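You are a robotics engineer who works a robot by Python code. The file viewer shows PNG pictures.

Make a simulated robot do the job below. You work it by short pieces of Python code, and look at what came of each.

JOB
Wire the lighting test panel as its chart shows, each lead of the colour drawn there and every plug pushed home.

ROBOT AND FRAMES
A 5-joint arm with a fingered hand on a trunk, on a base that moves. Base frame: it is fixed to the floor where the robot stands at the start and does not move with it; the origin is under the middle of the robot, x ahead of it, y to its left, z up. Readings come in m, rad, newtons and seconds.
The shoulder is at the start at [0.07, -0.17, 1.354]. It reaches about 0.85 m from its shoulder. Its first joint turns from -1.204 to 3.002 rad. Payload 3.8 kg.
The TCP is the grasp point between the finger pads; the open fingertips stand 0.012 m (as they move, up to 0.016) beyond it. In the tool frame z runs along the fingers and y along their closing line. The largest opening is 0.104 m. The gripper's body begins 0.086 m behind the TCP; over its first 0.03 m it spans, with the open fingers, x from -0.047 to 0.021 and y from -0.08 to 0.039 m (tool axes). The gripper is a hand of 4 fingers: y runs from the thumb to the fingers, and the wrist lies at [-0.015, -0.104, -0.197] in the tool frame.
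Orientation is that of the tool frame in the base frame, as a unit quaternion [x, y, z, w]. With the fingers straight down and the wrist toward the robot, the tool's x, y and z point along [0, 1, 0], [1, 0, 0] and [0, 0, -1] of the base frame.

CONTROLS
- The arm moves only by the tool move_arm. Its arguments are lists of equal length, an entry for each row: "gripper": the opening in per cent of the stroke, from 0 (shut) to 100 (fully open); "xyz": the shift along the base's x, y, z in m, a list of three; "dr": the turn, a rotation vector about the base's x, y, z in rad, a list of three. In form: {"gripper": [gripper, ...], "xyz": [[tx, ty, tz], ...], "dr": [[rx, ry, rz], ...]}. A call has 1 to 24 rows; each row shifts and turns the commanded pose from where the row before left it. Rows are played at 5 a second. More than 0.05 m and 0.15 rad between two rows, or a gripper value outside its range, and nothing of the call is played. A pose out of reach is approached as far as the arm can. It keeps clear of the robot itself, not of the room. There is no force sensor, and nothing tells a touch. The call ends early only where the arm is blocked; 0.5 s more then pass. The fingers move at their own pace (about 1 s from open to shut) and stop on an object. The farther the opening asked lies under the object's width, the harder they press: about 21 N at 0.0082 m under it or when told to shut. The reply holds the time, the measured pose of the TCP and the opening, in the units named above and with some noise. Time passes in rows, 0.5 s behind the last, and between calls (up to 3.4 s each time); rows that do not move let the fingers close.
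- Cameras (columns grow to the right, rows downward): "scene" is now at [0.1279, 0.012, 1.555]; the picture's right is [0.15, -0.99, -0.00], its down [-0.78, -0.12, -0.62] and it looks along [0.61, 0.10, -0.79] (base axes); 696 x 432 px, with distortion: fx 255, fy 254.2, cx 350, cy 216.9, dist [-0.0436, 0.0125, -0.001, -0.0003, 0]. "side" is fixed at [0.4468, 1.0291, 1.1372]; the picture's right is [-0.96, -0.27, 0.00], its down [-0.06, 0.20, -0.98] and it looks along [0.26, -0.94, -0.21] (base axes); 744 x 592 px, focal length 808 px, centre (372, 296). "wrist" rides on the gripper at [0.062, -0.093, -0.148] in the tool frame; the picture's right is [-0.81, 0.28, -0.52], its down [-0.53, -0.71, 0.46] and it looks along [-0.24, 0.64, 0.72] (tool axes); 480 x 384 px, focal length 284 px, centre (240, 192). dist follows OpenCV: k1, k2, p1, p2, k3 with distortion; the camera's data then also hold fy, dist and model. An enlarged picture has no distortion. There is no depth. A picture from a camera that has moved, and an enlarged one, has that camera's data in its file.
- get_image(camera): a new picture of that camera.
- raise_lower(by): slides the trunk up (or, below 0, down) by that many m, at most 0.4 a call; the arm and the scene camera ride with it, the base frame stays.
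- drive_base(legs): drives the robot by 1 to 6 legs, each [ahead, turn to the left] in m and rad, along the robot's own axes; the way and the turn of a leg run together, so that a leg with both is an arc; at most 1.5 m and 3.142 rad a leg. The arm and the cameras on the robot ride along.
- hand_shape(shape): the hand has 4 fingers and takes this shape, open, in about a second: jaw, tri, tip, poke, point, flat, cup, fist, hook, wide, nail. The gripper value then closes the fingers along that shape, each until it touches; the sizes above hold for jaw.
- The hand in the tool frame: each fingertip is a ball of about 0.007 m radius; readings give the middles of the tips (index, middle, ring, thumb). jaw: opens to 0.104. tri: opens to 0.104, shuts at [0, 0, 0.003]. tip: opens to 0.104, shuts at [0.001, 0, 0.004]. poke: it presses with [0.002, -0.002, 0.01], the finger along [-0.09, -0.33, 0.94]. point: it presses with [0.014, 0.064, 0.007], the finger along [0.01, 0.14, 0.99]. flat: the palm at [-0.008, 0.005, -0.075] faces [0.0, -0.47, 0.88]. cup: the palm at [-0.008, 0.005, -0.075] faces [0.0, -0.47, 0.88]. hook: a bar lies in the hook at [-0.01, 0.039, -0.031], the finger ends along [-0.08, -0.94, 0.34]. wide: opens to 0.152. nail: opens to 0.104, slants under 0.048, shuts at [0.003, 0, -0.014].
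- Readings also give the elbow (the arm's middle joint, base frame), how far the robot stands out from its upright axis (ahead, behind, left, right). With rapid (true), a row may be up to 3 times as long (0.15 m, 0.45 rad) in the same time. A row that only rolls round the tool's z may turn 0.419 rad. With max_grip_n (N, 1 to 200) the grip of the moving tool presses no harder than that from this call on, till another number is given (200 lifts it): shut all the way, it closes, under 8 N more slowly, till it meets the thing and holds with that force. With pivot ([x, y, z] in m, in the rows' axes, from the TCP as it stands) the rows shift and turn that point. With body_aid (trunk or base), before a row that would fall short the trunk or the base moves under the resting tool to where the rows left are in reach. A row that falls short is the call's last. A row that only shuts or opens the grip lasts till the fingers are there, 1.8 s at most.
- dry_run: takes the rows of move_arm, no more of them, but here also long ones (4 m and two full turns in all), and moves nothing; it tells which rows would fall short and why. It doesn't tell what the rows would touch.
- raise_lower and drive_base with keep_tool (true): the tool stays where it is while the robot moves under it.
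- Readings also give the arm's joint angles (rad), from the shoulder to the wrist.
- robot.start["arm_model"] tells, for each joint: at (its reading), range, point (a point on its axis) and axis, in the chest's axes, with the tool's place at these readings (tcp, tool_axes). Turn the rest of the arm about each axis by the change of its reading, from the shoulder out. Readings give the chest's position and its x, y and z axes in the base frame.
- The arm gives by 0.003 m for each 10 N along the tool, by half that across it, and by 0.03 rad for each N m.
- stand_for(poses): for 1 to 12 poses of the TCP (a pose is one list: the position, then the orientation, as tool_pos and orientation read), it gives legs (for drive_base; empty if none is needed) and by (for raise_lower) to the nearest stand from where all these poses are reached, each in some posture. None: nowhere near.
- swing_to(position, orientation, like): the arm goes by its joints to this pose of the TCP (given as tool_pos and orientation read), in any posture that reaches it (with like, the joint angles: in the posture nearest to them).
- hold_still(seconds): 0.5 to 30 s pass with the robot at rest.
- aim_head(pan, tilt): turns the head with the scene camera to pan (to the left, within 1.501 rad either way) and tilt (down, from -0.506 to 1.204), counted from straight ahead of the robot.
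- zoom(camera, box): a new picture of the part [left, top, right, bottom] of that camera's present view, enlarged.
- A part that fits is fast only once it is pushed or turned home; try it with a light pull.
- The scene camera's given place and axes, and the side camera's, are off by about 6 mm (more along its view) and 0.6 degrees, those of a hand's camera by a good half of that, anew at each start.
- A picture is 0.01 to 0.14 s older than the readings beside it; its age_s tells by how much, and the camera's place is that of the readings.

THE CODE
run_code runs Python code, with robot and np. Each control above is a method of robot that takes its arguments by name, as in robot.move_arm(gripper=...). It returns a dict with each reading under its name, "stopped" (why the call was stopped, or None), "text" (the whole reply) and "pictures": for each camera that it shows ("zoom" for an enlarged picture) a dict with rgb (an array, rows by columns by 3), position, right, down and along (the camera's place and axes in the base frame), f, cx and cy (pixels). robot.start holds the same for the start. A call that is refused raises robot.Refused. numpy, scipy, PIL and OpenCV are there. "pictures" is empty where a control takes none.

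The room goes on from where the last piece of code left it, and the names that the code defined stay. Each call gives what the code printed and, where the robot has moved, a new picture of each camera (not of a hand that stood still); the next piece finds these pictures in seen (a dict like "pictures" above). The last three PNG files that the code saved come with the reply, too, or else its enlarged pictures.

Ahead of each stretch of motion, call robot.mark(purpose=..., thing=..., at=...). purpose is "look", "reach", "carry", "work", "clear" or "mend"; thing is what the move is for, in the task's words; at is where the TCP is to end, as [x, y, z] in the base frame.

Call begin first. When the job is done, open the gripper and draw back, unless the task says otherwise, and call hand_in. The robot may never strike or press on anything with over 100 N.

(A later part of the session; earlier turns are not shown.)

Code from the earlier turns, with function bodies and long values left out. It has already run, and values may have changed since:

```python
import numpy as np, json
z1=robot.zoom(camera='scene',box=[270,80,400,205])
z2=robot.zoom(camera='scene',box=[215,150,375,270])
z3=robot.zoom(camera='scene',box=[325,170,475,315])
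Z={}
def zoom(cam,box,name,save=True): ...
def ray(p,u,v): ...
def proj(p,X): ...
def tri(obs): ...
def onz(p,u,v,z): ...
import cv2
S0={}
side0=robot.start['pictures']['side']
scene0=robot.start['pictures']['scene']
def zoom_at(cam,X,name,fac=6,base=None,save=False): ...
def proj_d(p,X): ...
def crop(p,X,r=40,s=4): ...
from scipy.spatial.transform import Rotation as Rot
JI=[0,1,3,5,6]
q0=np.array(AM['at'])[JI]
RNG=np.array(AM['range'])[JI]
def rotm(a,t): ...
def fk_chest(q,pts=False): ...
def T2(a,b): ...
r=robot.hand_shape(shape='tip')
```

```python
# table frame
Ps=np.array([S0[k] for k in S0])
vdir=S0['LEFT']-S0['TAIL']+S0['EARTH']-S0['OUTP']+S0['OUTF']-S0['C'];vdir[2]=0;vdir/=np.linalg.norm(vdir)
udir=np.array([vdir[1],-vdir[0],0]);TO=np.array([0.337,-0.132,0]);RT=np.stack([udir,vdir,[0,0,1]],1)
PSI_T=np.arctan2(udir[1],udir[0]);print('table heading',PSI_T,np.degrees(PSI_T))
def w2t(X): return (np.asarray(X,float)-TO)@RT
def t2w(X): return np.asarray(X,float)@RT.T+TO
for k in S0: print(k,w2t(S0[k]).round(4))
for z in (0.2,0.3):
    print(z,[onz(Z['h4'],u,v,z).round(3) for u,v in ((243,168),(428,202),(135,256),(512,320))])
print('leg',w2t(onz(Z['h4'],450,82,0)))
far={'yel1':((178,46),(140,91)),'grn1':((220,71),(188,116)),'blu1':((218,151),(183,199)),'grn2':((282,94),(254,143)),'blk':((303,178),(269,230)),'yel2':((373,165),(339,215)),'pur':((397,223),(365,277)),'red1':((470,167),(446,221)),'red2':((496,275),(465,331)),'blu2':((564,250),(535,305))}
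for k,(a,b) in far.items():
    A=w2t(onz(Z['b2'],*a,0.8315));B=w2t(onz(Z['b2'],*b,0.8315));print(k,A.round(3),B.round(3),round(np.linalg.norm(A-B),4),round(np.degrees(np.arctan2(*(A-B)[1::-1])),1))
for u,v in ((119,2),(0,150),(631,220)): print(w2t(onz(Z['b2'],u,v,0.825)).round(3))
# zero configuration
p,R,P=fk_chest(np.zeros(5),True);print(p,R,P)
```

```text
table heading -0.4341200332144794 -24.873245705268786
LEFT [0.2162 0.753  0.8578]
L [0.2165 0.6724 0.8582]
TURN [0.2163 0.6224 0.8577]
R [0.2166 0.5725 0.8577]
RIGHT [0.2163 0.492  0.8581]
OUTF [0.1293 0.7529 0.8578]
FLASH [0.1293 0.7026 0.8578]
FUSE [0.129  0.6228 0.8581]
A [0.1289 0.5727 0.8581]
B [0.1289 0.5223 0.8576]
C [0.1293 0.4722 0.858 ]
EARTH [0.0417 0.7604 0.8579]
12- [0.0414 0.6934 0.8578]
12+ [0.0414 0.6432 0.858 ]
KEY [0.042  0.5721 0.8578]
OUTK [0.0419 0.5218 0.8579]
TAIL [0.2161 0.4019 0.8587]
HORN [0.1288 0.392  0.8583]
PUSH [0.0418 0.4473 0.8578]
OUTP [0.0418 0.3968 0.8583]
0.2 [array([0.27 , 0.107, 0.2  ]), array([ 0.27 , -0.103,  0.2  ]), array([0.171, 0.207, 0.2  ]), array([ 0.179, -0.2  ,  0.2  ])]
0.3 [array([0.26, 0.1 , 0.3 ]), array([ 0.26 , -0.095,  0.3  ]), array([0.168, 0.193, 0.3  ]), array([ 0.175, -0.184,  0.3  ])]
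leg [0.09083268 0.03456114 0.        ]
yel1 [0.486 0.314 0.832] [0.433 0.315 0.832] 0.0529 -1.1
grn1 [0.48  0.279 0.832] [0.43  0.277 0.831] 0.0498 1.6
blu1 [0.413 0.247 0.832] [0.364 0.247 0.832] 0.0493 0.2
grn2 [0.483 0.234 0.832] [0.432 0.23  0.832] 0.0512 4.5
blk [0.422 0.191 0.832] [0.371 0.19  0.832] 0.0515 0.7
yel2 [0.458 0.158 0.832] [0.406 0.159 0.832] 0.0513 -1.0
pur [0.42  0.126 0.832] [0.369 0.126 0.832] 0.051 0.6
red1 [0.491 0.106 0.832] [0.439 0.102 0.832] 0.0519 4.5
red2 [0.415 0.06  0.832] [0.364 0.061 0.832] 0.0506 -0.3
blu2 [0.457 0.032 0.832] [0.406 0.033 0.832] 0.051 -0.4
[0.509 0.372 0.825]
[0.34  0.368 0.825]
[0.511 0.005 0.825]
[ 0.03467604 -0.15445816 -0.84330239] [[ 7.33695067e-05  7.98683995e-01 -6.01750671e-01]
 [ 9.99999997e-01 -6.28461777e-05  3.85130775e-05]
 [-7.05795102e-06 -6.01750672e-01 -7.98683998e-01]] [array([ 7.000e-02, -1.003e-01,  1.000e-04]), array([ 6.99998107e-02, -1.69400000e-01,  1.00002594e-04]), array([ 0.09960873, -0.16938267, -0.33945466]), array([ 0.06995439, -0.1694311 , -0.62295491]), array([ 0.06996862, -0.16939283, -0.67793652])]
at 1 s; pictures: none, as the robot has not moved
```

```python
SH=np.array([0.07,-0.1694,0.0001]); E0=np.array([0.02961,0,-0.33955]); F0=np.array([-0.02961,0,-0.2835])
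al=np.arctan2(0.60175,0.79868)
RZ0=np.array([[0,np.cos(al),-np.sin(al)],[1,0,0],[0,-np.sin(al),-np.cos(al)]])
WT=np.array([-0.01496,-0.10442,-0.19722]); RAX=np.array([0,np.sin(al),np.cos(al)])
def Rx(t): c,s=np.cos(t),np.sin(t);return np.array([[1,0,0],[0,c,-s],[0,s,c]])
def Ry(t): c,s=np.cos(t),np.sin(t);return np.array([[c,0,s],[0,1,0],[-s,0,c]])
def Rz(t): c,s=np.cos(t),np.sin(t);return np.array([[c,-s,0],[s,c,0],[0,0,1]])
def fkc(q,pts=False):
    A=Ry(-q[0])@Rx(-q[1]);E=SH+A@E0;B=A@Ry(-q[2]);W=E+B@F0;R=B@Ry(-q[3])@Rz(-q[4])@RZ0
    p=W-R@WT
    return (p,R,E,W) if pts else (p,R)
for q in (q0,np.array([0.8,0.5,1.2,-0.7,1.0])):
    a,b=fkc(q);c,d=fk_chest(q);print(a-c,Rot.from_matrix(b@d.T).as_rotvec())
L1=np.linalg.norm(E0);L2=np.linalg.norm(F0);BEND0=np.arctan2(E0[0],-E0[2])-np.arctan2(F0[0],-F0[2])
def ik_w(W,R,branch=0):
    """chest frame wrist point + tool rotation -> q, off-plane angle"""
    w=W-SH;d=np.linalg.norm(w);c=(d*d-L1*L1-L2*L2)/(2*L1*L2)
    if abs(c)>1: return None
    q4=np.arccos(c)+BEND0
    wl=E0+Ry(-q4)@F0
    s=w[1]/wl[2]
    if abs(s)>1: return None
    q2=np.arcsin(s) if branch==0 else np.pi-np.arcsin(s)
    w2=Rx(-q2)@wl
    q1=np.arctan2(w[0],-w[2])-np.arctan2(w2[0],-w2[2]);q1=(q1+np.pi)%(2*np.pi)-np.pi
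    B=Ry(-q1)@Rx(-q2)@Ry(-q4);r=B.T@(R@RAX)
    q6=np.arctan2(r[0],-r[2]);M=(B@Ry(-q6)).T@R@RZ0.T
    q7=-np.arctan2(M[1,0]-M[0,1],M[0,0]+M[1,1])
    return np.array([q1,q2,q4,q6,q7]),np.arcsin(r[1])
def inlim(q,m=0.05): return np.all(q>RNG[:,0]+m) and np.all(q<RNG[:,1]-m)
def Rgrip(a,b,s,th):
    """a: pin direction; b: unit normal to a, the side the fingers point to"""
    a=np.asarray(a,float);b=np.asarray(b,float);b=b-a*(a@b);b/=np.linalg.norm(b)
    z=a*np.sin(th)+b*np.cos(th);x=s*(a*np.cos(th)-b*np.sin(th));return np.stack([x,np.cross(z,x),z],1)
from scipy.optimize import brentq
def solve_psi(c,h,p,R,branch=0):
    """headings at which the pose is on the manifold (any frame with z up)"""
    W=p+R@WT;out=[]
    def f(ps):
        Q=Rz(-ps);r=ik_w(Q@(W-np.array([c[0],c[1],h])),Q@R,branch)
        return r
    g=np.radians(np.arange(-120,181,3.0));v=[f(x) for x in g]
    for i in range(len(g)-1):
        if v[i] is not None and v[i+1] is not None and v[i][1]*v[i+1][1]<0:
            try: ps=brentq(lambda x:f(x)[1],g[i],g[i+1])
            except Exception: continue
            q=f(ps)[0]
            if inlim(q): out.append((ps,q))
    return out
np.set_printoptions(precision=4,suppress=True,linewidth=160)
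th=np.radians(45)
for c in ((-0.361,-0.021),(-0.28,-0.1),(-0.26,-0.2),(-0.2,-0.25)):
    print('centre',c)
    for P in ((0.455,0.314),(0.39,0.19),(0.427,0.032)):
        for h in (1.1,1.2,1.3,1.4):
            o=solve_psi(c,h,np.array([*P,0.835]),Rgrip([1,0,0],[0,0,-1],-1,th))
            if o: print('  ',P,h,[(round(np.degrees(a)),b.round(2)) for a,b in o])
```

```text
[-3.33820275e-05  1.19795920e-05  2.71037813e-05] [-1.31246328e-05  2.44624274e-06  4.76745385e-05]
[-3.28939498e-05 -1.87982055e-05  3.66674264e-05] [-4.98943480e-05  8.42164863e-05 -1.24576665e-04]
centre (-0.361, -0.021)
   (0.455, 0.314) 1.2 [(92, array([-0.65,  1.4 ,  0.93,  0.  ,  0.85]))]
   (0.39, 0.19) 1.3 [(78, array([-0.43,  1.09,  1.21, -0.13,  0.33]))]
   (0.39, 0.19) 1.4 [(84, array([-0.17,  0.84,  0.62,  0.22,  0.07]))]
   (0.427, 0.032) 1.2 [(60, array([-0.59,  1.43,  1.35,  0.03,  0.53]))]
   (0.427, 0.032) 1.3 [(68, array([-0.48,  1.12,  1.02,  0.21,  0.29]))]
centre (-0.28, -0.1)
   (0.455, 0.314) 1.3 [(101, array([-0.39,  1.1 ,  0.87, -0.15,  0.55]))]
   (0.39, 0.19) 1.3 [(79, array([-0.33,  0.96,  1.48, -0.47,  0.19]))]
   (0.39, 0.19) 1.4 [(77, array([-0.06,  0.66,  1.04, -0.19, -0.19]))]
   (0.427, 0.032) 1.3 [(66, array([-0.46,  1.05,  1.45, -0.21,  0.2 ]))]
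   (0.427, 0.032) 1.4 [(71, array([-0.29,  0.8 ,  1.02,  0.06, -0.04]))]
centre (-0.26, -0.2)
   (0.39, 0.19) 1.1 [(43, array([ 0.73, -0.06,  1.38, -1.13, -1.08]))]
   (0.39, 0.19) 1.2 [(41, array([ 0.65, -0.08,  1.16, -0.84, -1.11]))]
   (0.39, 0.19) 1.3 [(36, array([ 0.76, -0.16,  0.58, -0.38, -1.17])), (88, array([-0.25,  0.94,  1.38, -0.55,  0.23]))]
   (0.39, 0.19) 1.4 [(76, array([ 0.27,  0.5 ,  0.81, -0.23, -0.44]))]
   (0.427, 0.032) 1.3 [(74, array([-0.39,  1.  ,  1.48, -0.37,  0.2 ]))]
   (0.427, 0.032) 1.4 [(75, array([-0.16,  0.73,  1.05, -0.11, -0.11]))]
centre (-0.2, -0.25)
   (0.455, 0.314) 1.1 [(70, array([ 0.89,  0.34,  0.98, -0.95, -0.77]))]
   (0.455, 0.314) 1.2 [(75, array([ 0.78,  0.4 ,  0.81, -0.69, -0.69]))]
   (0.455, 0.314) 1.3 [(85, array([ 0.73,  0.53,  0.41, -0.3 , -0.55])), (123, array([-0.49,  1.1 ,  0.64, -0.18,  0.85]))]
   (0.39, 0.19) 1.1 [(62, array([ 0.56,  0.23,  1.67, -1.28, -0.79]))]
   (0.39, 0.19) 1.2 [(67, array([ 0.37,  0.34,  1.56, -1.01, -0.64]))]
   (0.427, 0.032) 1.1 [(25, array([ 0.6 , -0.33,  1.56, -1.24, -1.36]))]
   (0.427, 0.032) 1.3 [(74, array([-0.27,  0.83,  1.63, -0.59,  0.  ]))]
   (0.427, 0.032) 1.4 [(69, array([-0.02,  0.51,  1.2 , -0.31, -0.39]))]
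at 1 s; pictures: none, as the robot has not moved
```

```python
def ik_pose(base,p,R,branch=0):
    """base=(x,y,psi,h)"""
    Q=Rz(-base[2]);return ik_w(Q@(p+R@WT-np.array([base[0],base[1],base[3]])),Q@R,branch)
def roots(f,g):
    v=[f(x) for x in g];out=[]
    for i in range(len(g)-1):
        if v[i] is not None and v[i+1] is not None and v[i][1]*v[i+1][1]<0:
            try: x=brentq(lambda x:f(x)[1],g[i],g[i+1])
            except Exception: continue
            q=f(x)[0]
            if inlim(q): out.append((x,q))
    return out
def az(b): return np.array([np.cos(b),np.sin(b),0])
DN=np.array([0,0,-1.])
for ps,cu in ((90,-0.30),(80,-0.30)):
  print('=== heading',ps,cu)
  for P in ((0.455,0.314),(0.39,0.19),(0.427,0.032)):
    for h in (1.2,1.25,1.3,1.35,1.4):
        o=roots(lambda cv:ik_pose((cu,cv,np.radians(ps),h),np.array([*P,0.835]),Rgrip([1,0,0],DN,-1,th)),np.arange(-0.7,0.4,0.02))
        if o: print('  ',P,h,[(round(a,3),b.round(2)) for a,b in o])
print('insertion')
for s in (-1,1):
  for P in ((0.216,0.6,0.875),(0.042,0.6,0.875),(-0.005,0.6,0.70)):
    for dv in (0.2,0.3,0.4,0.5,0.6,0.7):
      txt=''
      for h in (1.2,1.3,1.4):
        o=roots(lambda b:ik_pose((-0.3,P[1]-dv,np.pi/2,h),np.array(P),Rgrip(DN,az(b),s,th)),np.radians(np.arange(-180,181,4.)))
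        txt+=f' h{h}:'+str([(round(np.degrees(a)),b.round(1).tolist()) for a,b in o])
      print(s,P,dv,txt)
```

```text
=== heading 90 -0.3
   (0.455, 0.314) 1.25 [(-0.026, array([-0.54,  1.27,  1.17, -0.23,  0.66]))]
   (0.455, 0.314) 1.3 [(-0.006, array([-0.39,  1.1 ,  1.02, -0.14,  0.44]))]
   (0.455, 0.314) 1.35 [(0.015, array([-0.25,  0.96,  0.79,  0.01,  0.25]))]
   (0.455, 0.314) 1.4 [(0.063, array([-0.1 ,  0.85,  0.42,  0.3 ,  0.09]))]
   (0.39, 0.19) 1.25 [(-0.183, array([-0.53,  1.25,  1.42, -0.48,  0.64]))]
   (0.39, 0.19) 1.3 [(-0.182, array([-0.34,  1.03,  1.26, -0.4 ,  0.36]))]
   (0.39, 0.19) 1.35 [(-0.193, array([-0.13,  0.86,  1.01, -0.28,  0.12]))]
   (0.39, 0.19) 1.4 [(-0.205, array([ 0.12,  0.73,  0.62, -0.06, -0.1 ]))]
   (0.427, 0.032) 1.25 [(-0.325, array([-0.54,  1.27,  1.28, -0.34,  0.66]))]
   (0.427, 0.032) 1.3 [(-0.312, array([-0.38,  1.08,  1.13, -0.26,  0.42]))]
   (0.427, 0.032) 1.35 [(-0.305, array([-0.21,  0.93,  0.91, -0.13,  0.21]))]
   (0.427, 0.032) 1.4 [(-0.286, array([-0.04,  0.81,  0.59,  0.09,  0.04]))]
=== heading 80 -0.3
   (0.455, 0.314) 1.25 [(0.057, array([-0.52,  1.26,  1.31, -0.23,  0.54]))]
   (0.455, 0.314) 1.3 [(0.082, array([-0.42,  1.09,  1.16, -0.13,  0.35]))]
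   (0.455, 0.314) 1.35 [(0.11, array([-0.32,  0.96,  0.96,  0.02,  0.19]))]
   (0.455, 0.314) 1.4 [(0.162, array([-0.22,  0.85,  0.64,  0.28,  0.06]))]
   (0.39, 0.19) 1.2 [(-0.122, array([-0.63,  1.47,  1.64, -0.54,  0.78]))]
   (0.39, 0.19) 1.25 [(-0.102, array([-0.49,  1.21,  1.55, -0.48,  0.49]))]
   (0.39, 0.19) 1.3 [(-0.096, array([-0.36,  1.01,  1.4 , -0.4 ,  0.25]))]
   (0.39, 0.19) 1.35 [(-0.098, array([-0.22,  0.85,  1.2 , -0.28,  0.06]))]
   (0.39, 0.19) 1.4 [(-0.101, array([-0.07,  0.72,  0.94, -0.12, -0.1 ]))]
   (0.427, 0.032) 1.25 [(-0.242, array([-0.51,  1.24,  1.42, -0.34,  0.53]))]
   (0.427, 0.032) 1.3 [(-0.225, array([-0.4 ,  1.06,  1.28, -0.25,  0.32]))]
   (0.427, 0.032) 1.35 [(-0.21, array([-0.29,  0.92,  1.09, -0.12,  0.15]))]
   (0.427, 0.032) 1.4 [(-0.187, array([-0.18,  0.81,  0.83,  0.07,  0.01]))]
insertion
-1 (0.216, 0.6, 0.875) 0.2  h1.2:[] h1.3:[(178, [-0.9, 1.3, 1.0, 1.2, 1.8])] h1.4:[(150, [-0.8, 0.9, 1.0, 0.8, 1.8])]
-1 (0.216, 0.6, 0.875) 0.3  h1.2:[] h1.3:[(165, [-0.8, 1.3, 1.1, 0.9, 2.0])] h1.4:[(139, [-0.6, 0.9, 1.1, 0.5, 1.9])]
-1 (0.216, 0.6, 0.875) 0.4  h1.2:[(66, [-0.3, 1.1, 2.1, -1.7, 2.7])] h1.3:[(142, [-0.6, 1.2, 1.4, 0.3, 2.2])] h1.4:[(121, [-0.4, 0.8, 1.3, -0.0, 2.0])]
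-1 (0.216, 0.6, 0.875) 0.5  h1.2:[(82, [-0.1, 0.9, 1.9, -1.3, 2.3])] h1.3:[(101, [-0.2, 0.8, 1.6, -0.7, 2.1])] h1.4:[(108, [-0.1, 0.7, 1.2, -0.3, 1.9])]
-1 (0.216, 0.6, 0.875) 0.6  h1.2:[(91, [0.3, 0.7, 1.5, -1.1, 1.9])] h1.3:[(99, [0.2, 0.6, 1.2, -0.7, 1.8])] h1.4:[(104, [0.4, 0.5, 0.7, -0.2, 1.6])]
-1 (0.216, 0.6, 0.875) 0.7  h1.2:[(98, [0.6, 0.5, 1.0, -0.9, 1.6])] h1.3:[(103, [0.7, 0.5, 0.6, -0.4, 1.5])] h1.4:[]
-1 (0.042, 0.6, 0.875) 0.2  h1.2:[] h1.3:[] h1.4:[(161, [-1.0, 0.9, 1.6, 0.5, 1.6])]
-1 (0.042, 0.6, 0.875) 0.3  h1.2:[] h1.3:[(-179, [-0.9, 1.3, 1.7, 0.5, 1.8])] h1.4:[(146, [-0.8, 0.8, 1.7, 0.1, 1.7])]
-1 (0.042, 0.6, 0.875) 0.4  h1.2:[] h1.3:[(144, [-0.7, 1.0, 1.9, -0.2, 2.0])] h1.4:[(131, [-0.5, 0.6, 1.7, -0.2, 1.7])]
-1 (0.042, 0.6, 0.875) 0.5  h1.2:[(111, [-0.1, 0.7, 2.2, -1.2, 1.9])] h1.3:[(119, [-0.2, 0.6, 1.9, -0.8, 1.7])] h1.4:[(123, [-0.2, 0.4, 1.5, -0.4, 1.6])]
-1 (0.042, 0.6, 0.875) 0.6  h1.2:[(112, [0.2, 0.5, 1.9, -1.2, 1.6])] h1.3:[(117, [0.1, 0.4, 1.6, -0.8, 1.5])] h1.4:[(120, [0.2, 0.3, 1.2, -0.4, 1.4])]
-1 (0.042, 0.6, 0.875) 0.7  h1.2:[(115, [0.5, 0.3, 1.4, -1.0, 1.4])] h1.3:[(117, [0.5, 0.3, 1.1, -0.7, 1.4])] h1.4:[(120, [0.6, 0.3, 0.5, -0.2, 1.3])]
-1 (-0.005, 0.6, 0.7) 0.2  h1.2:[(166, [-1.0, 0.9, 1.8, 0.4, 1.5])] h1.3:[(144, [-0.8, 0.5, 1.4, 0.3, 1.4])] h1.4:[(134, [-0.5, 0.3, 0.8, 0.6, 1.3])]
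-1 (-0.005, 0.6, 0.7) 0.3  h1.2:[(149, [-0.8, 0.8, 1.8, -0.0, 1.6])] h1.3:[(137, [-0.6, 0.4, 1.5, 0.1, 1.5])] h1.4:[(131, [-0.3, 0.3, 0.9, 0.4, 1.3])]
-1 (-0.005, 0.6, 0.7) 0.4  h1.2:[(133, [-0.5, 0.5, 1.8, -0.4, 1.6])] h1.3:[(131, [-0.4, 0.4, 1.4, -0.1, 1.4])] h1.4:[(128, [-0.1, 0.2, 0.7, 0.3, 1.3])]
-1 (-0.005, 0.6, 0.7) 0.5  h1.2:[(126, [-0.2, 0.4, 1.7, -0.5, 1.5])] h1.3:[(127, [-0.1, 0.3, 1.2, -0.2, 1.4])] h1.4:[]
-1 (-0.005, 0.6, 0.7) 0.6  h1.2:[(123, [0.1, 0.3, 1.4, -0.5, 1.4])] h1.3:[(125, [0.3, 0.2, 0.8, -0.1, 1.3])] h1.4:[]
-1 (-0.005, 0.6, 0.7) 0.7  h1.2:[(123, [0.5, 0.2, 0.8, -0.4, 1.3])] h1.3:[] h1.4:[]
1 (0.216, 0.6, 0.875) 0.2  h1.2:[] h1.3:[] h1.4:[(71, [-0.9, 1.0, 1.2, 0.8, -0.3])]
1 (0.216, 0.6, 0.875) 0.3  h1.2:[] h1.3:[(93, [-0.9, 1.4, 1.2, 1.0, -0.3])] h1.4:[(56, [-0.7, 1.0, 1.3, 0.4, -0.2])]
1 (0.216, 0.6, 0.875) 0.4  h1.2:[(-18, [-0.2, 1.0, 2.1, -1.6, 0.4])] h1.3:[(65, [-0.7, 1.3, 1.5, 0.4, 0.1])] h1.4:[(28, [-0.4, 0.8, 1.5, -0.2, -0.1])]
1 (0.216, 0.6, 0.875) 0.5  h1.2:[(-5, [0.1, 0.8, 1.8, -1.3, -0.0])] h1.3:[(8, [-0.0, 0.7, 1.6, -0.9, -0.1])] h1.4:[(16, [0.0, 0.6, 1.3, -0.4, -0.3])]
1 (0.216, 0.6, 0.875) 0.6  h1.2:[(4, [0.4, 0.6, 1.5, -1.1, -0.4])] h1.3:[(10, [0.4, 0.5, 1.2, -0.8, -0.4])] h1.4:[(14, [0.4, 0.5, 0.8, -0.3, -0.5])]
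1 (0.216, 0.6, 0.875) 0.7  h1.2:[(11, [0.8, 0.5, 0.9, -0.8, -0.6])] h1.3:[(14, [0.8, 0.4, 0.5, -0.4, -0.7])] h1.4:[]
1 (0.042, 0.6, 0.875) 0.2  h1.2:[] h1.3:[] h1.4:[(71, [-1.1, 0.8, 1.8, 0.3, -0.6])]
1 (0.042, 0.6, 0.875) 0.3  h1.2:[] h1.3:[] h1.4:[(53, [-0.8, 0.7, 1.9, -0.1, -0.5])]
1 (0.042, 0.6, 0.875) 0.4  h1.2:[(26, [-0.4, 0.8, 2.5, -1.2, -0.1]), (37, [-0.6, 1.2, 2.4, -1.0, 0.2])] h1.3:[(38, [-0.5, 0.7, 2.2, -0.7, -0.3])] h1.4:[(38, [-0.4, 0.5, 1.8, -0.4, -0.5])]
1 (0.042, 0.6, 0.875) 0.5  h1.2:[(22, [0.0, 0.5, 2.2, -1.3, -0.4])] h1.3:[(28, [-0.1, 0.4, 1.9, -0.9, -0.5])] h1.4:[(32, [-0.1, 0.3, 1.6, -0.5, -0.6])]
1 (0.042, 0.6, 0.875) 0.6  h1.2:[(24, [0.3, 0.3, 1.8, -1.2, -0.6])] h1.3:[(28, [0.2, 0.3, 1.6, -0.9, -0.7])] h1.4:[(30, [0.2, 0.3, 1.2, -0.5, -0.7])]
1 (0.042, 0.6, 0.875) 0.7  h1.2:[(27, [0.6, 0.2, 1.4, -1.0, -0.8])] h1.3:[(29, [0.5, 0.2, 1.1, -0.7, -0.8])] h1.4:[(30, [0.6, 0.2, 0.6, -0.2, -0.8])]
1 (-0.005, 0.6, 0.7) 0.2  h1.2:[] h1.3:[(50, [-0.9, 0.4, 1.7, 0.2, -0.7])] h1.4:[(43, [-0.6, 0.2, 1.1, 0.4, -0.8])]
1 (-0.005, 0.6, 0.7) 0.3  h1.2:[(52, [-0.8, 0.6, 2.0, -0.2, -0.6])] h1.3:[(44, [-0.6, 0.3, 1.7, -0.1, -0.7])] h1.4:[(40, [-0.4, 0.2, 1.1, 0.2, -0.8])]
1 (-0.005, 0.6, 0.7) 0.4  h1.2:[(39, [-0.4, 0.4, 2.0, -0.6, -0.6])] h1.3:[(39, [-0.4, 0.2, 1.5, -0.2, -0.8])] h1.4:[(38, [-0.1, 0.2, 0.9, 0.2, -0.8])]
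1 (-0.005, 0.6, 0.7) 0.5  h1.2:[(35, [-0.1, 0.3, 1.7, -0.7, -0.7])] h1.3:[(36, [-0.1, 0.2, 1.3, -0.3, -0.8])] h1.4:[(36, [0.2, 0.1, 0.5, 0.2, -0.9])]
1 (-0.005, 0.6, 0.7) 0.6  h1.2:[(34, [0.2, 0.2, 1.4, -0.6, -0.8])] h1.3:[(35, [0.3, 0.1, 0.9, -0.2, -0.9])] h1.4:[]
1 (-0.005, 0.6, 0.7) 0.7  h1.2:[(34, [0.5, 0.1, 0.9, -0.4, -0.9])] h1.3:[] h1.4:[]
at 1 s; pictures: none, as the robot has not moved
```

```python
def find_ring(p,uv,rpx,search=None,dbg=False):
    """centre of the gold ring nearest to uv; rpx: expected outer radius in px"""
    search=search or 3*rpx
    r=int(search+1.6*rpx);u0=int(uv[0])-r;v0=int(uv[1])-r
    H,W=p['rgb'].shape[:2]
    if u0<0 or v0<0 or u0+2*r>W or v0+2*r>H:
        im=cv2.copyMakeBorder(p['rgb'],4*r,4*r,4*r,4*r,cv2.BORDER_CONSTANT)[v0+4*r:v0+6*r,u0+4*r:u0+6*r]
        if im.shape[:2]!=(2*r,2*r): return None
    else: im=p['rgb'][v0:v0+2*r,u0:u0+2*r]
    s=max(1,int(round(40/rpx)))
    im=cv2.resize(im,None,fx=s,fy=s,interpolation=cv2.INTER_CUBIC).astype(np.float32)
    Rr,G,B=im[...,0],im[...,1],im[...,2]
    y=(Rr+G)/2-B
    m=((y>32)&(G>0.72*Rr)&(G<1.08*Rr)&(y>0.27*Rr)).astype(np.uint8)
    m=cv2.morphologyEx(m,cv2.MORPH_CLOSE,np.ones((5,5),np.uint8))
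    cs,_=cv2.findContours(m,cv2.RETR_EXTERNAL,cv2.CHAIN_APPROX_NONE)
    best=None
    for c in cs:
        if len(c)<20: continue
        hl=cv2.convexHull(c);mm=np.zeros_like(m);cv2.fillConvexPoly(mm,hl,1)
        c2=max(cv2.findContours(mm,cv2.RETR_EXTERNAL,cv2.CHAIN_APPROX_NONE)[0],key=len)
        if len(c2)<20: continue
        (x,yy),(a,b),an=cv2.fitEllipse(c2)
        big=max(a,b)/2/s
        if not 0.75*rpx<big<1.3*rpx: continue
        fill=mm.sum()/(np.pi*a*b/4)
        if not 0.95<fill<1.1: continue
        c0=np.array([(x+0.5)/s+u0,(yy+0.5)/s+v0])   # continuous pixel coordinates (corner origin)
        d=np.linalg.norm(c0-uv)
        if d<search and (best is None or d<best[0]): best=(d,c0,big,min(a,b)/2/s)
    return None if best is None else best[1:]
def rpx_of(p,X,r): return r*p['f']/((X-p['position'])@p['along'])
OBS=[]  # (camera, shot id, landmark, normalized x,y, weight px)
SHOT={}
def nrm(p,uv): return np.array([(uv[0]-p['cx'])/p['f'],(uv[1]-p['cy'])/p.get('fy',p['f'])])
def campose(p):
    R=np.stack([p['right'],p['down'],p['along']],1);U,_,Vt=np.linalg.svd(R);return np.array(p['position'],float),U@Vt
SHOT['side']=campose(side0);SHOT['sc0']=campose(scene0)
for k in S0:
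    for cam,sh,nm in (('side','side','sd_'),('scene','sc0','sc_')):
        p=Z[nm+k];rp=rpx_of(p,S0[k],0.0045)
        f=find_ring(p,proj(p,S0[k]),rp,search=3.2*rp)
        if f is None: print('miss',k,cam);continue
        OBS.append((cam,sh,k,nrm(p,f[0]),p['f']))
        print(k,cam,f[0].round(1),'r mm',round(f[1]/rp*4.5,2),round(f[2]/f[1],2))
w0=robot.get_image(camera='wrist')['pictures']['wrist'];SHOT['w0']=campose(w0)
for k in ('TAIL','HORN'):
    p=zoom_at('wrist',S0[k],'w_'+k,base=w0,save=True);rp=rpx_of(p,S0[k],0.0045);f=find_ring(p,proj(p,S0[k]),rp,search=4*rp);print(k,proj(p,S0[k]),f)
    if f: OBS.append(('wrist','w0',k,nrm(p,f[0]),p['f']))
Rt=Rot.from_quat(r['orientation']).as_matrix();tips=np.array(r['tool_pos'])+np.array(r['fingertips'])@Rt.T
p=zoom_at('side',tips[[0,3]].mean(0),'tips0',save=True);print(proj(p,tips),tips,rpx_of(p,tips[0],0.007))
```

```text
LEFT side [404.6 331.7] r mm 4.75 0.36
LEFT scene [350.1 206.3] r mm 4.75 0.6
L side [400.9 328.7] r mm 4.67 0.33
L scene [349.7 206.3] r mm 4.69 0.6
TURN side [400.6 322.3] r mm 4.56 0.32
TURN scene [349.7 206. ] r mm 4.78 0.63
R side [401.7 319.5] r mm 4.51 0.32
R scene [349.8 206.4] r mm 4.78 0.7
RIGHT side [398.5 317.6] r mm 4.39 0.31
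RIGHT scene [349.8 206.2] r mm 4.69 0.74
OUTF side [406.6 334.4] r mm 4.64 0.41
OUTF scene [350.4 206.9] r mm 4.8 0.64
FLASH side [405.3 330.2] r mm 4.59 0.4
FLASH scene [350.2 206.4] r mm 4.97 0.63
FUSE side [403.7 324.3] r mm 4.54 0.36
FUSE scene [351.4 206.3] r mm 4.81 0.63
A side [402.7 320.8] r mm 4.49 0.34
A scene [351.6 206.2] r mm 4.78 0.7
B side [400.3 316. ] r mm 4.4 0.33
B scene [351.1 205.2] r mm 4.72 0.76
C side [401.9 315.3] r mm 4.39 0.32
C scene [350.5 206.2] r mm 4.74 0.76
EARTH side [410.9 335.3] r mm 4.58 0.47
EARTH scene [351.5 206.7] r mm 5.0 0.62
12- side [408.1 327.4] r mm 4.49 0.43
12- scene [352.6 206.2] r mm 5.01 0.63
12+ side [406.2 324.6] r mm 4.46 0.42
12+ scene [352.6 205.9] r mm 4.89 0.67
KEY side [403.3 320.9] r mm 4.47 0.38
KEY scene [351.7 205.5] r mm 4.77 0.75
OUTK side [401.9 317.8] r mm 4.62 0.32
OUTK scene [351.9 204.7] r mm 4.83 0.74
TAIL side [397.  315.4] r mm 4.11 0.31
TAIL scene [349.9 205.8] r mm 4.61 0.78
HORN side [398.5 312.4] r mm 4.37 0.31
HORN scene [350.8 205.4] r mm 4.62 0.82
PUSH side [403.  312.1] r mm 4.52 0.33
PUSH scene [352.3 205.2] r mm 4.78 0.8
OUTP side [401. 313.] r mm 4.51 0.31
OUTP scene [352.2 204.8] r mm 4.79 0.83
TAIL [240.0828 103.0907] (array([223.0036, 130.8777]), 23.11383628845215, 11.944537162780762)
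HORN [ 55.9211 140.4992] None
[[110.6668 291.9166]
 [398.1464  96.9728]
 [415.0922  61.6632]
 [640.7541 300.3969]] [[ 0.4609 -0.1561  1.0295]
 [ 0.3989 -0.1653  1.0754]
 [ 0.395  -0.181   1.0828]
 [ 0.3431 -0.1561  1.0305]] 29.6721555830822
at 1 s; pictures: w_TAIL.png, w_HORN.png, tips0.png
```

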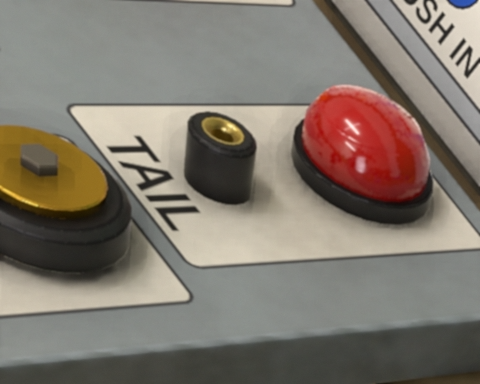

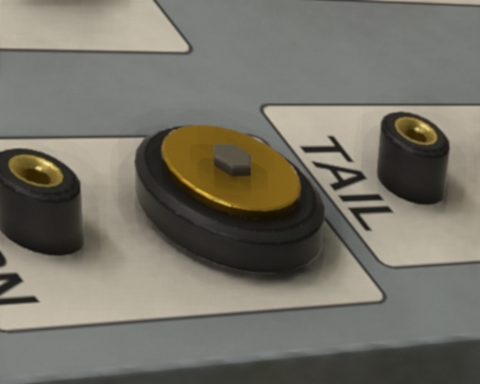

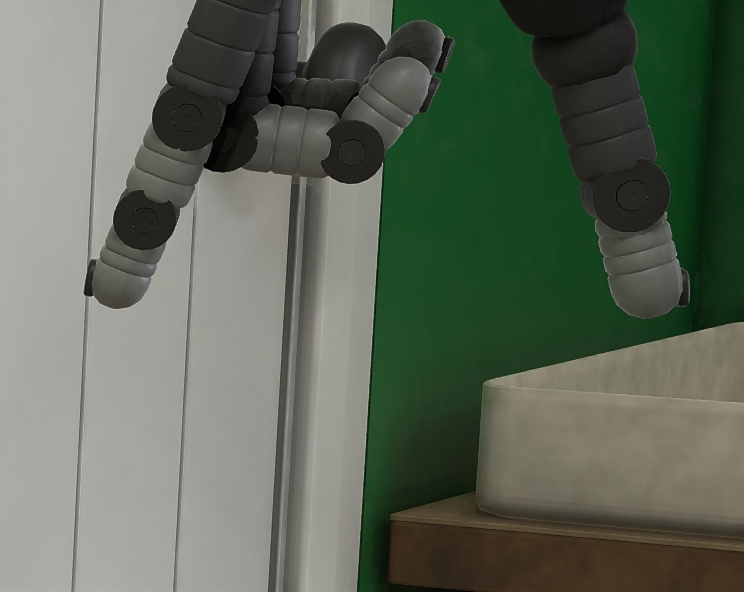

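```python
OBS.append(('wrist','w0','HORN',nrm(Z['w_HORN'],(36.5,171.0)),Z['w_HORN']['f']*0.5))
Z['tips0']=p
HAND=[('side',nrm(p,(121,281)),tips[0]),('side',nrm(p,(645,283)),tips[3])]
RD={'w0':r,'sc0':r}
robot.mark(purpose='look',thing='floor beside the table, and the leads')
r=robot.aim_head(pan=-1.0,tilt=0.85);print(r['text'])
```

```text
time_s: 2.7
tool_pos: [0.4027, -0.1569, 1.0325]
orientation: [0.709, 0.705, -0.003, 0.003]
width: 0.1039
shape: tip
fingertips: [[0.0008, 0.0585, 0.0018], [-0.0097, -0.0047, -0.0469], [-0.0257, -0.0074, -0.0542], [-0.0001, -0.0598, 0.0017]]
joint angles: [0.028, 0.01, 0.0, 2.496, 0.0, -1.878, 0.005]
elbow: [0.1096, -0.1714, 1.014]
trunk travel left (down, up): [-0.806, 0.134]
robot x, y, heading: [0.0027, 0.0039, 0.007]
stands out: [0.469, 0.272, 0.309, 0.309]
chest position: [-0.0002, -0.001, 1.3528]
chest axes: [[1.0, 0.0, 0.0], [0.0, 1.0, 0.0001], [0.0, -0.0001, 1.0]]
head pan, tilt: [-1.0, 0.85]
at 3 s; pictures: scene, wrist, side
```

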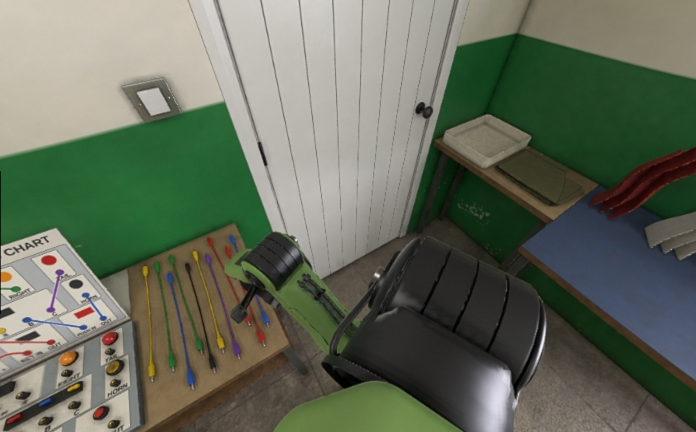

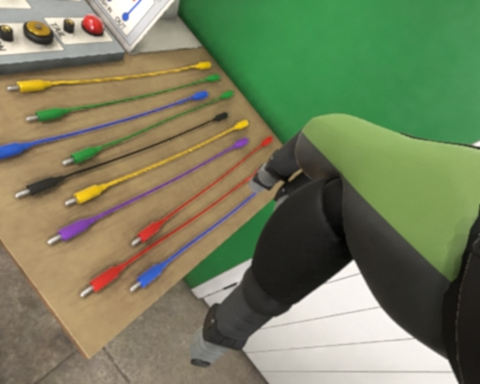

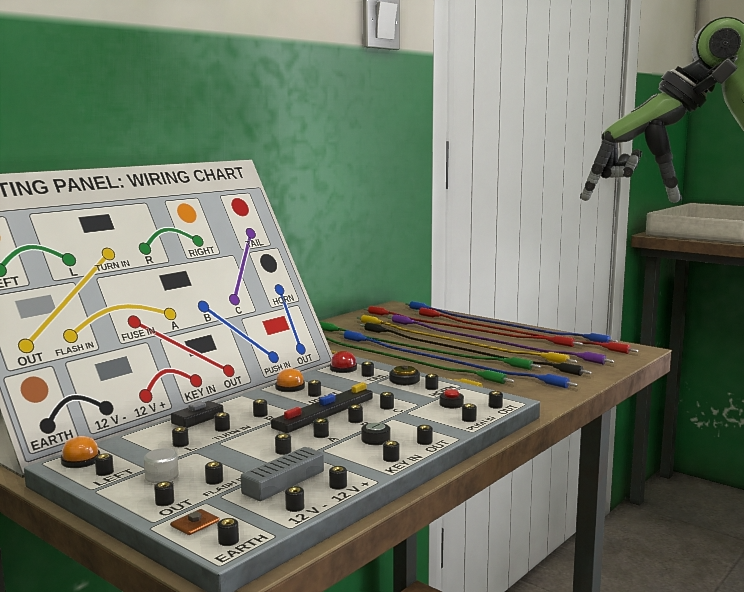

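```python
sc1=seen['scene'];print({a:b for a,b in sc1.items() if a!='rgb'})
def undist_ray(p,u,v):
    K=np.array([[p['f'],0,p['cx']],[0,p.get('fy',p['f']),p['cy']],[0,0,1]])
    x=cv2.undistortPoints(np.array([[[u,v]]],float),K,np.array(p['dist']))[0,0]
    d=p['along']+x[0]*p['right']+x[1]*p['down'];return d/np.linalg.norm(d)
for z in (0.7,0.8,0.9):
    print(z,[w2t(sc1['position']+undist_ray(sc1,u,v)*(z-sc1['position'][2])/undist_ray(sc1,u,v)[2]).round(2) for u,v in ((520,249),(694,378),(437,141))])
SHOT['sc1']=campose(sc1)
for k in S0:
    uv=proj_d(sc1,S0[k])
    if 5<uv[0]<690 and 5<uv[1]<427:
        p=zoom_at('scene',S0[k],'tmp',base=sc1);rp=rpx_of(p,S0[k],0.0047)
        f=find_ring(p,proj(p,S0[k]),rp,search=3.2*rp)
        print(k,None if f is None else (f[0]-proj(p,S0[k])).round(1))
        if f: OBS.append(('scene','sc1',k,nrm(p,f[0]),p['f']))
# heights of the things on the panel
zoom('side',[50,370,350,560],'t1');zoom('side',[250,335,520,480],'t2')
```

```text
{'position': array([ 0.0944, -0.0692,  1.5595]), 'right': array([-0.8412, -0.5407, -0.0001]), 'down': array([-0.4064,  0.6323, -0.6595]), 'along': array([ 0.3567, -0.5548, -0.7517]), 'f': 255.0, 'cx': 350.0, 'cy': 216.9, 'fy': 254.2, 'dist': array([-0.0436,  0.0125, -0.001 , -0.0003,  0.    ]), 'model': 'radial', 'age_s': 0.049}
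0.7 [array([-0.13, -0.94,  0.7 ]), array([-0.69, -0.96,  0.7 ]), array([ 0.63, -1.23,  0.7 ])]
0.8 [array([-0.15, -0.84,  0.8 ]), array([-0.64, -0.86,  0.8 ]), array([ 0.53, -1.1 ,  0.8 ])]
0.9 [array([-0.16, -0.73,  0.9 ]), array([-0.59, -0.75,  0.9 ]), array([ 0.43, -0.96,  0.9 ])]
R None
RIGHT None
B None
C None
TAIL None
HORN None
OUTP None
at 3 s; pictures: t1.png, t2.png
```

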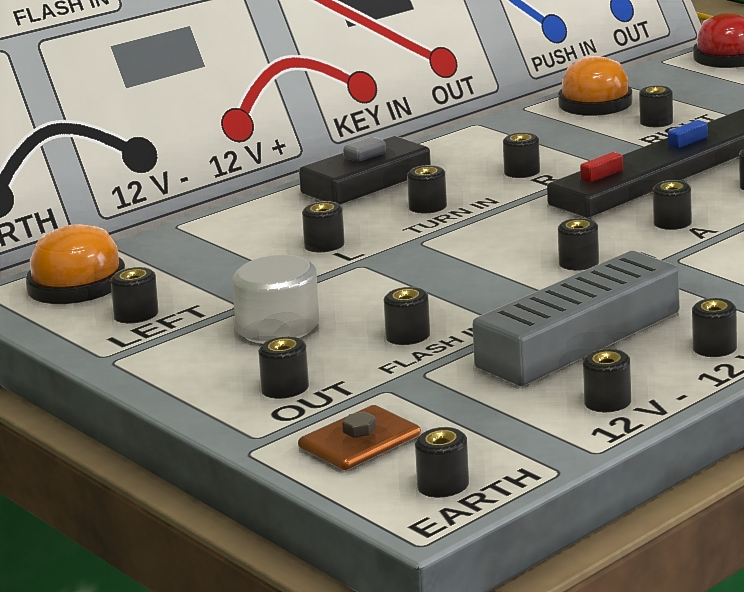

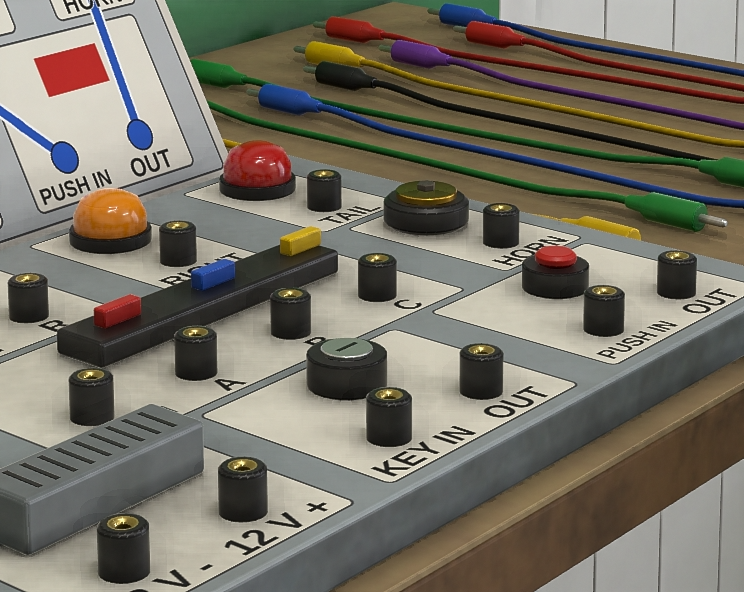

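```python
def rectify(p,O,e1,e2,half,res):
    n=int(round(2*half/res));g=(np.arange(n)+0.5)*res-half
    X=O+g[None,:,None]*e1+g[:,None,None]*e2
    uv=proj_d(p,X.reshape(-1,3)).reshape(n,n,2).astype(np.float32)-0.5
    return cv2.remap(p['rgb'],uv[...,0],uv[...,1],cv2.INTER_CUBIC,borderMode=cv2.BORDER_CONSTANT),g
def find_ring2(p,X,half=0.03,res=0.0001):
    e1=np.array([1.,0,0]);e2=np.array([0,1.,0])
    im,g=rectify(p,X,e1,e2,half,res);im=im.astype(np.float32)
    Rr,G,B=im[...,0],im[...,1],im[...,2];y=(Rr+G)/2-B
    m=((y>32)&(G>0.72*Rr)&(G<1.08*Rr)&(y>0.27*Rr)).astype(np.uint8)
    m=cv2.morphologyEx(m,cv2.MORPH_CLOSE,np.ones((7,7),np.uint8))
    best=None
    for c in cv2.findContours(m,cv2.RETR_EXTERNAL,cv2.CHAIN_APPROX_NONE)[0]:
        if len(c)<60: continue
        mm=np.zeros_like(m);cv2.fillConvexPoly(mm,cv2.convexHull(c),1)
        c2=max(cv2.findContours(mm,cv2.RETR_EXTERNAL,cv2.CHAIN_APPROX_NONE)[0],key=len)
        if len(c2)<60: continue
        (x,yy),(a,b),an=cv2.fitEllipse(c2);a*=res/2;b*=res/2
        if not(0.0040<min(a,b) and max(a,b)<0.0056 and max(a,b)/min(a,b)<1.22): continue
        if not 0.96<mm.sum()*res*res/(np.pi*a*b)<1.06: continue
        Y=X+e1*((x+0.5)*res-half)+e2*((yy+0.5)*res-half);d=np.linalg.norm(Y-X)
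        if best is None or d<best[0]: best=(d,proj_d(p,Y),Y,a,b)
    return None if best is None else best[1:]
def shoot(cam,sh,base,keys,Sm,half=0.03,verbose=False):
    out={}
    W,H={'scene':(696,432),'wrist':(480,384),'side':(744,592)}[cam]
    for k in keys:
        d=Sm[k]-base['position']
        if d@base['along']<0.3*np.linalg.norm(d): continue
        uv=proj_d(base,Sm[k])
        if 3<uv[0]<W-3 and 3<uv[1]<H-3:
            p=zoom_at(cam,Sm[k],'tmp',base=base,fac=6 if cam!='wrist' else 4);f=find_ring2(p,Sm[k],half)
            if verbose: print(k,None if f is None else ((f[1]-Sm[k]).round(4),round(f[2]*1e3,2),round(f[3]*1e3,2)))
            if f: out[k]=(nrm(p,f[0]),p['f'],f[1])
    return out
o=shoot('scene','sc1',sc1,S0,S0,verbose=True)
for k in o: OBS.append(('scene','sc1',k,o[k][0],o[k][1]))
zoom_at('scene',S0['C'],'tmp',base=sc1,save=True);print({a:b for a,b in Z['tmp'].items() if a!='rgb'},proj(Z['tmp'],S0['C']))
```

```text
R (array([-0.0028, -0.006 ,  0.    ]), 4.51, 4.77)
RIGHT (array([-0.0022, -0.006 ,  0.    ]), 4.53, 4.82)
B (array([-0.0028, -0.0067,  0.    ]), 4.51, 4.73)
C (array([-0.0031, -0.0067,  0.    ]), 4.52, 4.78)
TAIL (array([-0.002 , -0.0065,  0.    ]), 4.58, 4.79)
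HORN (array([-0.0024, -0.0071,  0.    ]), 4.55, 4.8)
OUTP (array([-0.0032, -0.0074,  0.    ]), 4.53, 4.76)
{'position': array([ 0.0944, -0.0692,  1.5595]), 'right': array([-0.8412, -0.5407, -0.0001]), 'down': array([-0.4064,  0.6323, -0.6595]), 'along': array([ 0.3567, -0.5548, -0.7517]), 'f': 1457.5, 'cx': 2021.0, 'cy': -851.8, 'age_s': 0.049} [342.1821 286.0403]
at 3 s; pictures: tmp.png
```

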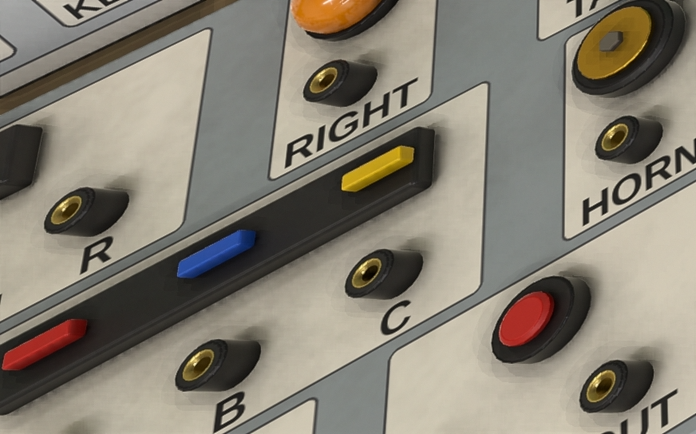

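```python
OBS=[o for o in OBS if o[1] not in('side','sc0')]
for k in S0:
    for cam,sh,nm in (('side','side','sd_'),('scene','sc0','sc_')):
        p=Z[nm+k];f=find_ring2(p,S0[k],0.035)
        if f is None: print('miss',k,cam);continue
        OBS.append((cam,sh,k,nrm(p,f[0]),p['f']))
def base_of(r):
    c=w2t(r['chest position']);ax=np.array(r['chest axes'][0])
    return np.array([c[0],c[1],np.arctan2(ax[1],ax[0])-PSI_T,c[2]])
def q_of(r): return np.array(r['joint angles'])[JI]
def fk(base,q,pts=False):
    o=fkc(q,True);Q=Rz(base[2]);c=np.array([base[0],base[1],base[3]])
    return (c+Q@o[0],Q@o[1],c+Q@o[2],c+Q@o[3]) if pts else (c+Q@o[0],Q@o[1])
print(base_of(r))
PSI=np.radians(80)
def rail(cv,h,psi=PSI): return np.array([-0.314+0.176*cv,cv,psi,h])
Pg=np.array([0.452,0.232,0.836]);Rg=Rgrip(az(np.radians(4.5)),DN,-1,th)
for h in (1.3,1.33,1.353):
    print(h,roots(lambda cv:ik_pose(rail(cv,h),Pg,Rg),np.arange(-0.5,0.4,0.02)))
```

```text
miss TAIL side
[-0.361  -0.023   0.4341  1.3528]
1.3 [(0.012685345978353057, array([-0.4479,  1.1122,  1.0878,  0.0255,  0.3384]))]
1.33 [(0.03177837438761647, array([-0.4005,  1.0302,  0.9882,  0.1024,  0.2464]))]
1.353 [(0.048582108654712096, array([-0.3637,  0.972 ,  0.8949,  0.1758,  0.1805]))]
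at 3 s; pictures: none, as the robot has not moved
```

```python
LOG=[]
robot.mark(purpose='reach',thing='green lead',at=t2w(Pg).round(3).tolist())
r=robot.drive_base(legs=[[0.0943,float(PSI-base_of(r)[2])]]);print(r['text']);print(base_of(r))
def tool_of(r): return w2t(r['tool_pos']),RT.T@Rot.from_quat(r['orientation']).as_matrix()
def show(r):
    b=base_of(r);q=q_of(r);p,R=fk(b,q);p2,R2=tool_of(r)
    print('t',r['time_s'],'stop',r['stopped'],'base',b,'q',q,'\n fk',p,'read',p2,'d(mm)',((p2-p)*1e3).round(1),'drot',Rot.from_matrix(R2@R.T).as_rotvec().round(4),'w',r['width'])
show(r)
```

```text
time_s: 5.7
tool_pos: [0.4346, 0.2893, 1.0325]
orientation: [0.292, 0.956, 0.0, 0.003]
width: 0.1039
shape: tip
fingertips: [[0.0008, 0.0585, 0.0018], [-0.0097, -0.0047, -0.0469], [-0.0257, -0.0074, -0.0542], [-0.0001, -0.0598, 0.0017]]
joint angles: [0.026, 0.009, 0.0, 2.496, 0.0, -1.876, 0.005]
elbow: [0.2825, 0.0371, 1.014]
trunk travel left (down, up): [-0.806, 0.134]
robot x, y, heading: [0.0805, 0.045, 0.982]
stands out: [0.469, 0.272, 0.309, 0.309]
chest position: [0.0809, 0.0427, 1.3543]
chest axes: [[0.5547, 0.832, 0.0005], [-0.832, 0.5547, 0.0003], [0.0, -0.0006, 1.0]]
head pan, tilt: [-1.0, 0.85]
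[-0.3058  0.0508  1.4169  1.3543]
t 5.7 stop None base [-0.3058  0.0508  1.4169  1.3543] q [ 0.026  0.009  2.496 -1.876  0.005] 
 fk [-0.0889  0.4236  1.0321] read [-0.0887  0.4233  1.0325] d(mm) [ 0.2 -0.4  0.4] drot [ 0.0014  0.     -0.0006] w 0.1039
at 6 s; pictures: scene, wrist, side
```

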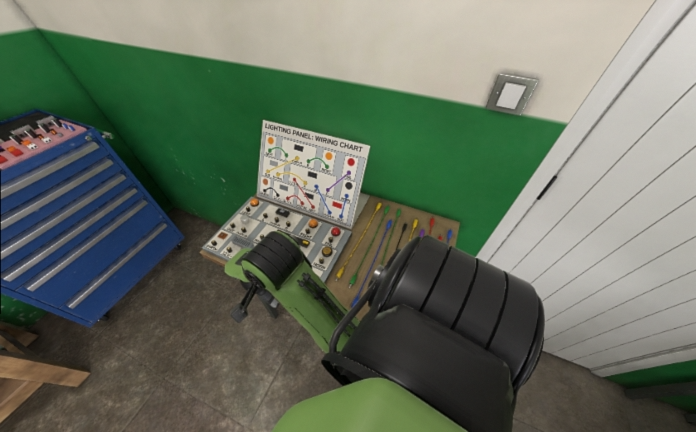

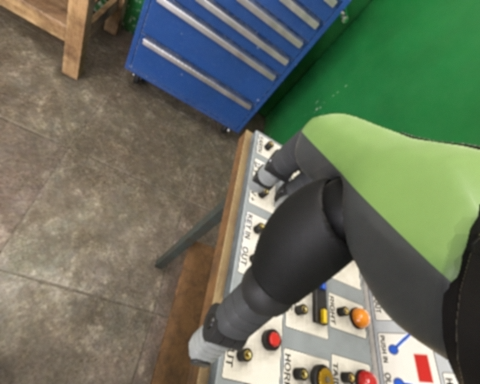

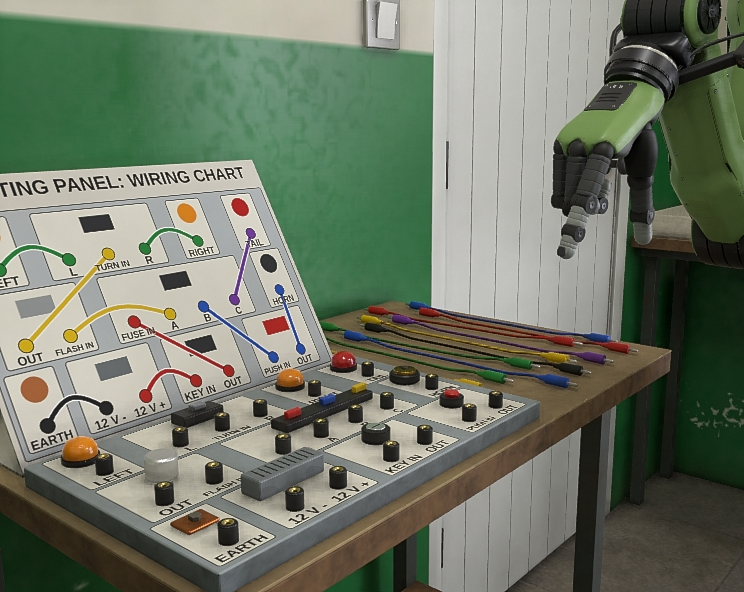

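```python
def record(tag,r,Sm,half=0.02,verbose=False,cams=('scene','wrist')):
    for cam in cams:
        b=robot.get_image(camera=cam)['pictures'][cam];sh=cam[0]+tag
        o=shoot(cam,sh,b,Sm,Sm,half,verbose)
        if o: SHOT[sh]=campose(b);RD[sh]=r
        for k in o: OBS.append((cam,sh,k,o[k][0],o[k][1]))
        print(cam,list(o))
record('2',r,S0,0.025,True)
def tips_w(r):
    Rt=Rot.from_quat(r['orientation']).as_matrix();return np.array(r['tool_pos'])+np.array(r['fingertips'])@Rt.T
tips=tips_w(r)
p=zoom_at('side',tips[[0,3]].mean(0),'tips1',save=True);print(proj(p,tips),rpx_of(p,tips[0],0.0066),rpx_of(p,tips[3],0.0084))
zoom('side',[500,0,744,270],'h1')
```

```text
LEFT (array([0.0096, 0.0018, 0.    ]), 4.39, 4.69)
L (array([0.0089, 0.0011, 0.    ]), 4.4, 4.68)
TURN (array([0.0093, 0.0007, 0.    ]), 4.19, 4.73)
R (array([ 0.008 , -0.0003,  0.    ]), 4.65, 4.81)
RIGHT (array([ 0.0079, -0.0008,  0.    ]), 4.64, 4.85)
OUTF (array([0.0079, 0.0015, 0.    ]), 4.55, 4.71)
FLASH (array([0.0076, 0.001 , 0.    ]), 4.53, 4.78)
FUSE (array([ 0.0073, -0.0004,  0.    ]), 4.45, 4.63)
A None
B None
C None
EARTH (array([0.0067, 0.0005, 0.    ]), 4.64, 4.78)
12- (array([ 0.0065, -0.0005,  0.    ]), 4.6, 4.78)
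12+ None
KEY None
OUTK None
TAIL (array([ 0.0071, -0.0018,  0.    ]), 4.61, 4.83)
HORN (array([ 0.0065, -0.0022,  0.    ]), 4.6, 4.81)
PUSH None
OUTP None
scene ['LEFT', 'L', 'TURN', 'R', 'RIGHT', 'OUTF', 'FLASH', 'FUSE', 'EARTH', '12-', 'TAIL', 'HORN']
LEFT None
L None
TURN None
R None
RIGHT (array([-0.0111, -0.0021,  0.    ]), 4.73, 5.08)
OUTF None
FLASH None
FUSE None
A None
B None
C (array([-0.0104, -0.0026,  0.    ]), 4.67, 4.88)
EARTH (array([-0.0111, -0.0063,  0.    ]), 4.56, 4.75)
12- None
12+ None
KEY None
OUTK None
TAIL (array([-0.0111, -0.0014,  0.    ]), 4.6, 4.85)
HORN (array([-0.0097, -0.002 ,  0.    ]), 4.62, 4.88)
PUSH None
OUTP (array([-0.009 , -0.0022,  0.    ]), 4.64, 4.83)
wrist ['RIGHT', 'C', 'EARTH', 'TAIL', 'HORN', 'OUTP']
[[132.5264 336.6728]
 [350.9604 -40.7895]
 [272.612  -97.671 ]
 [587.0258 259.125 ]] 47.110173851466755 53.923186093151415
at 6 s; pictures: tips1.png, h1.png
```

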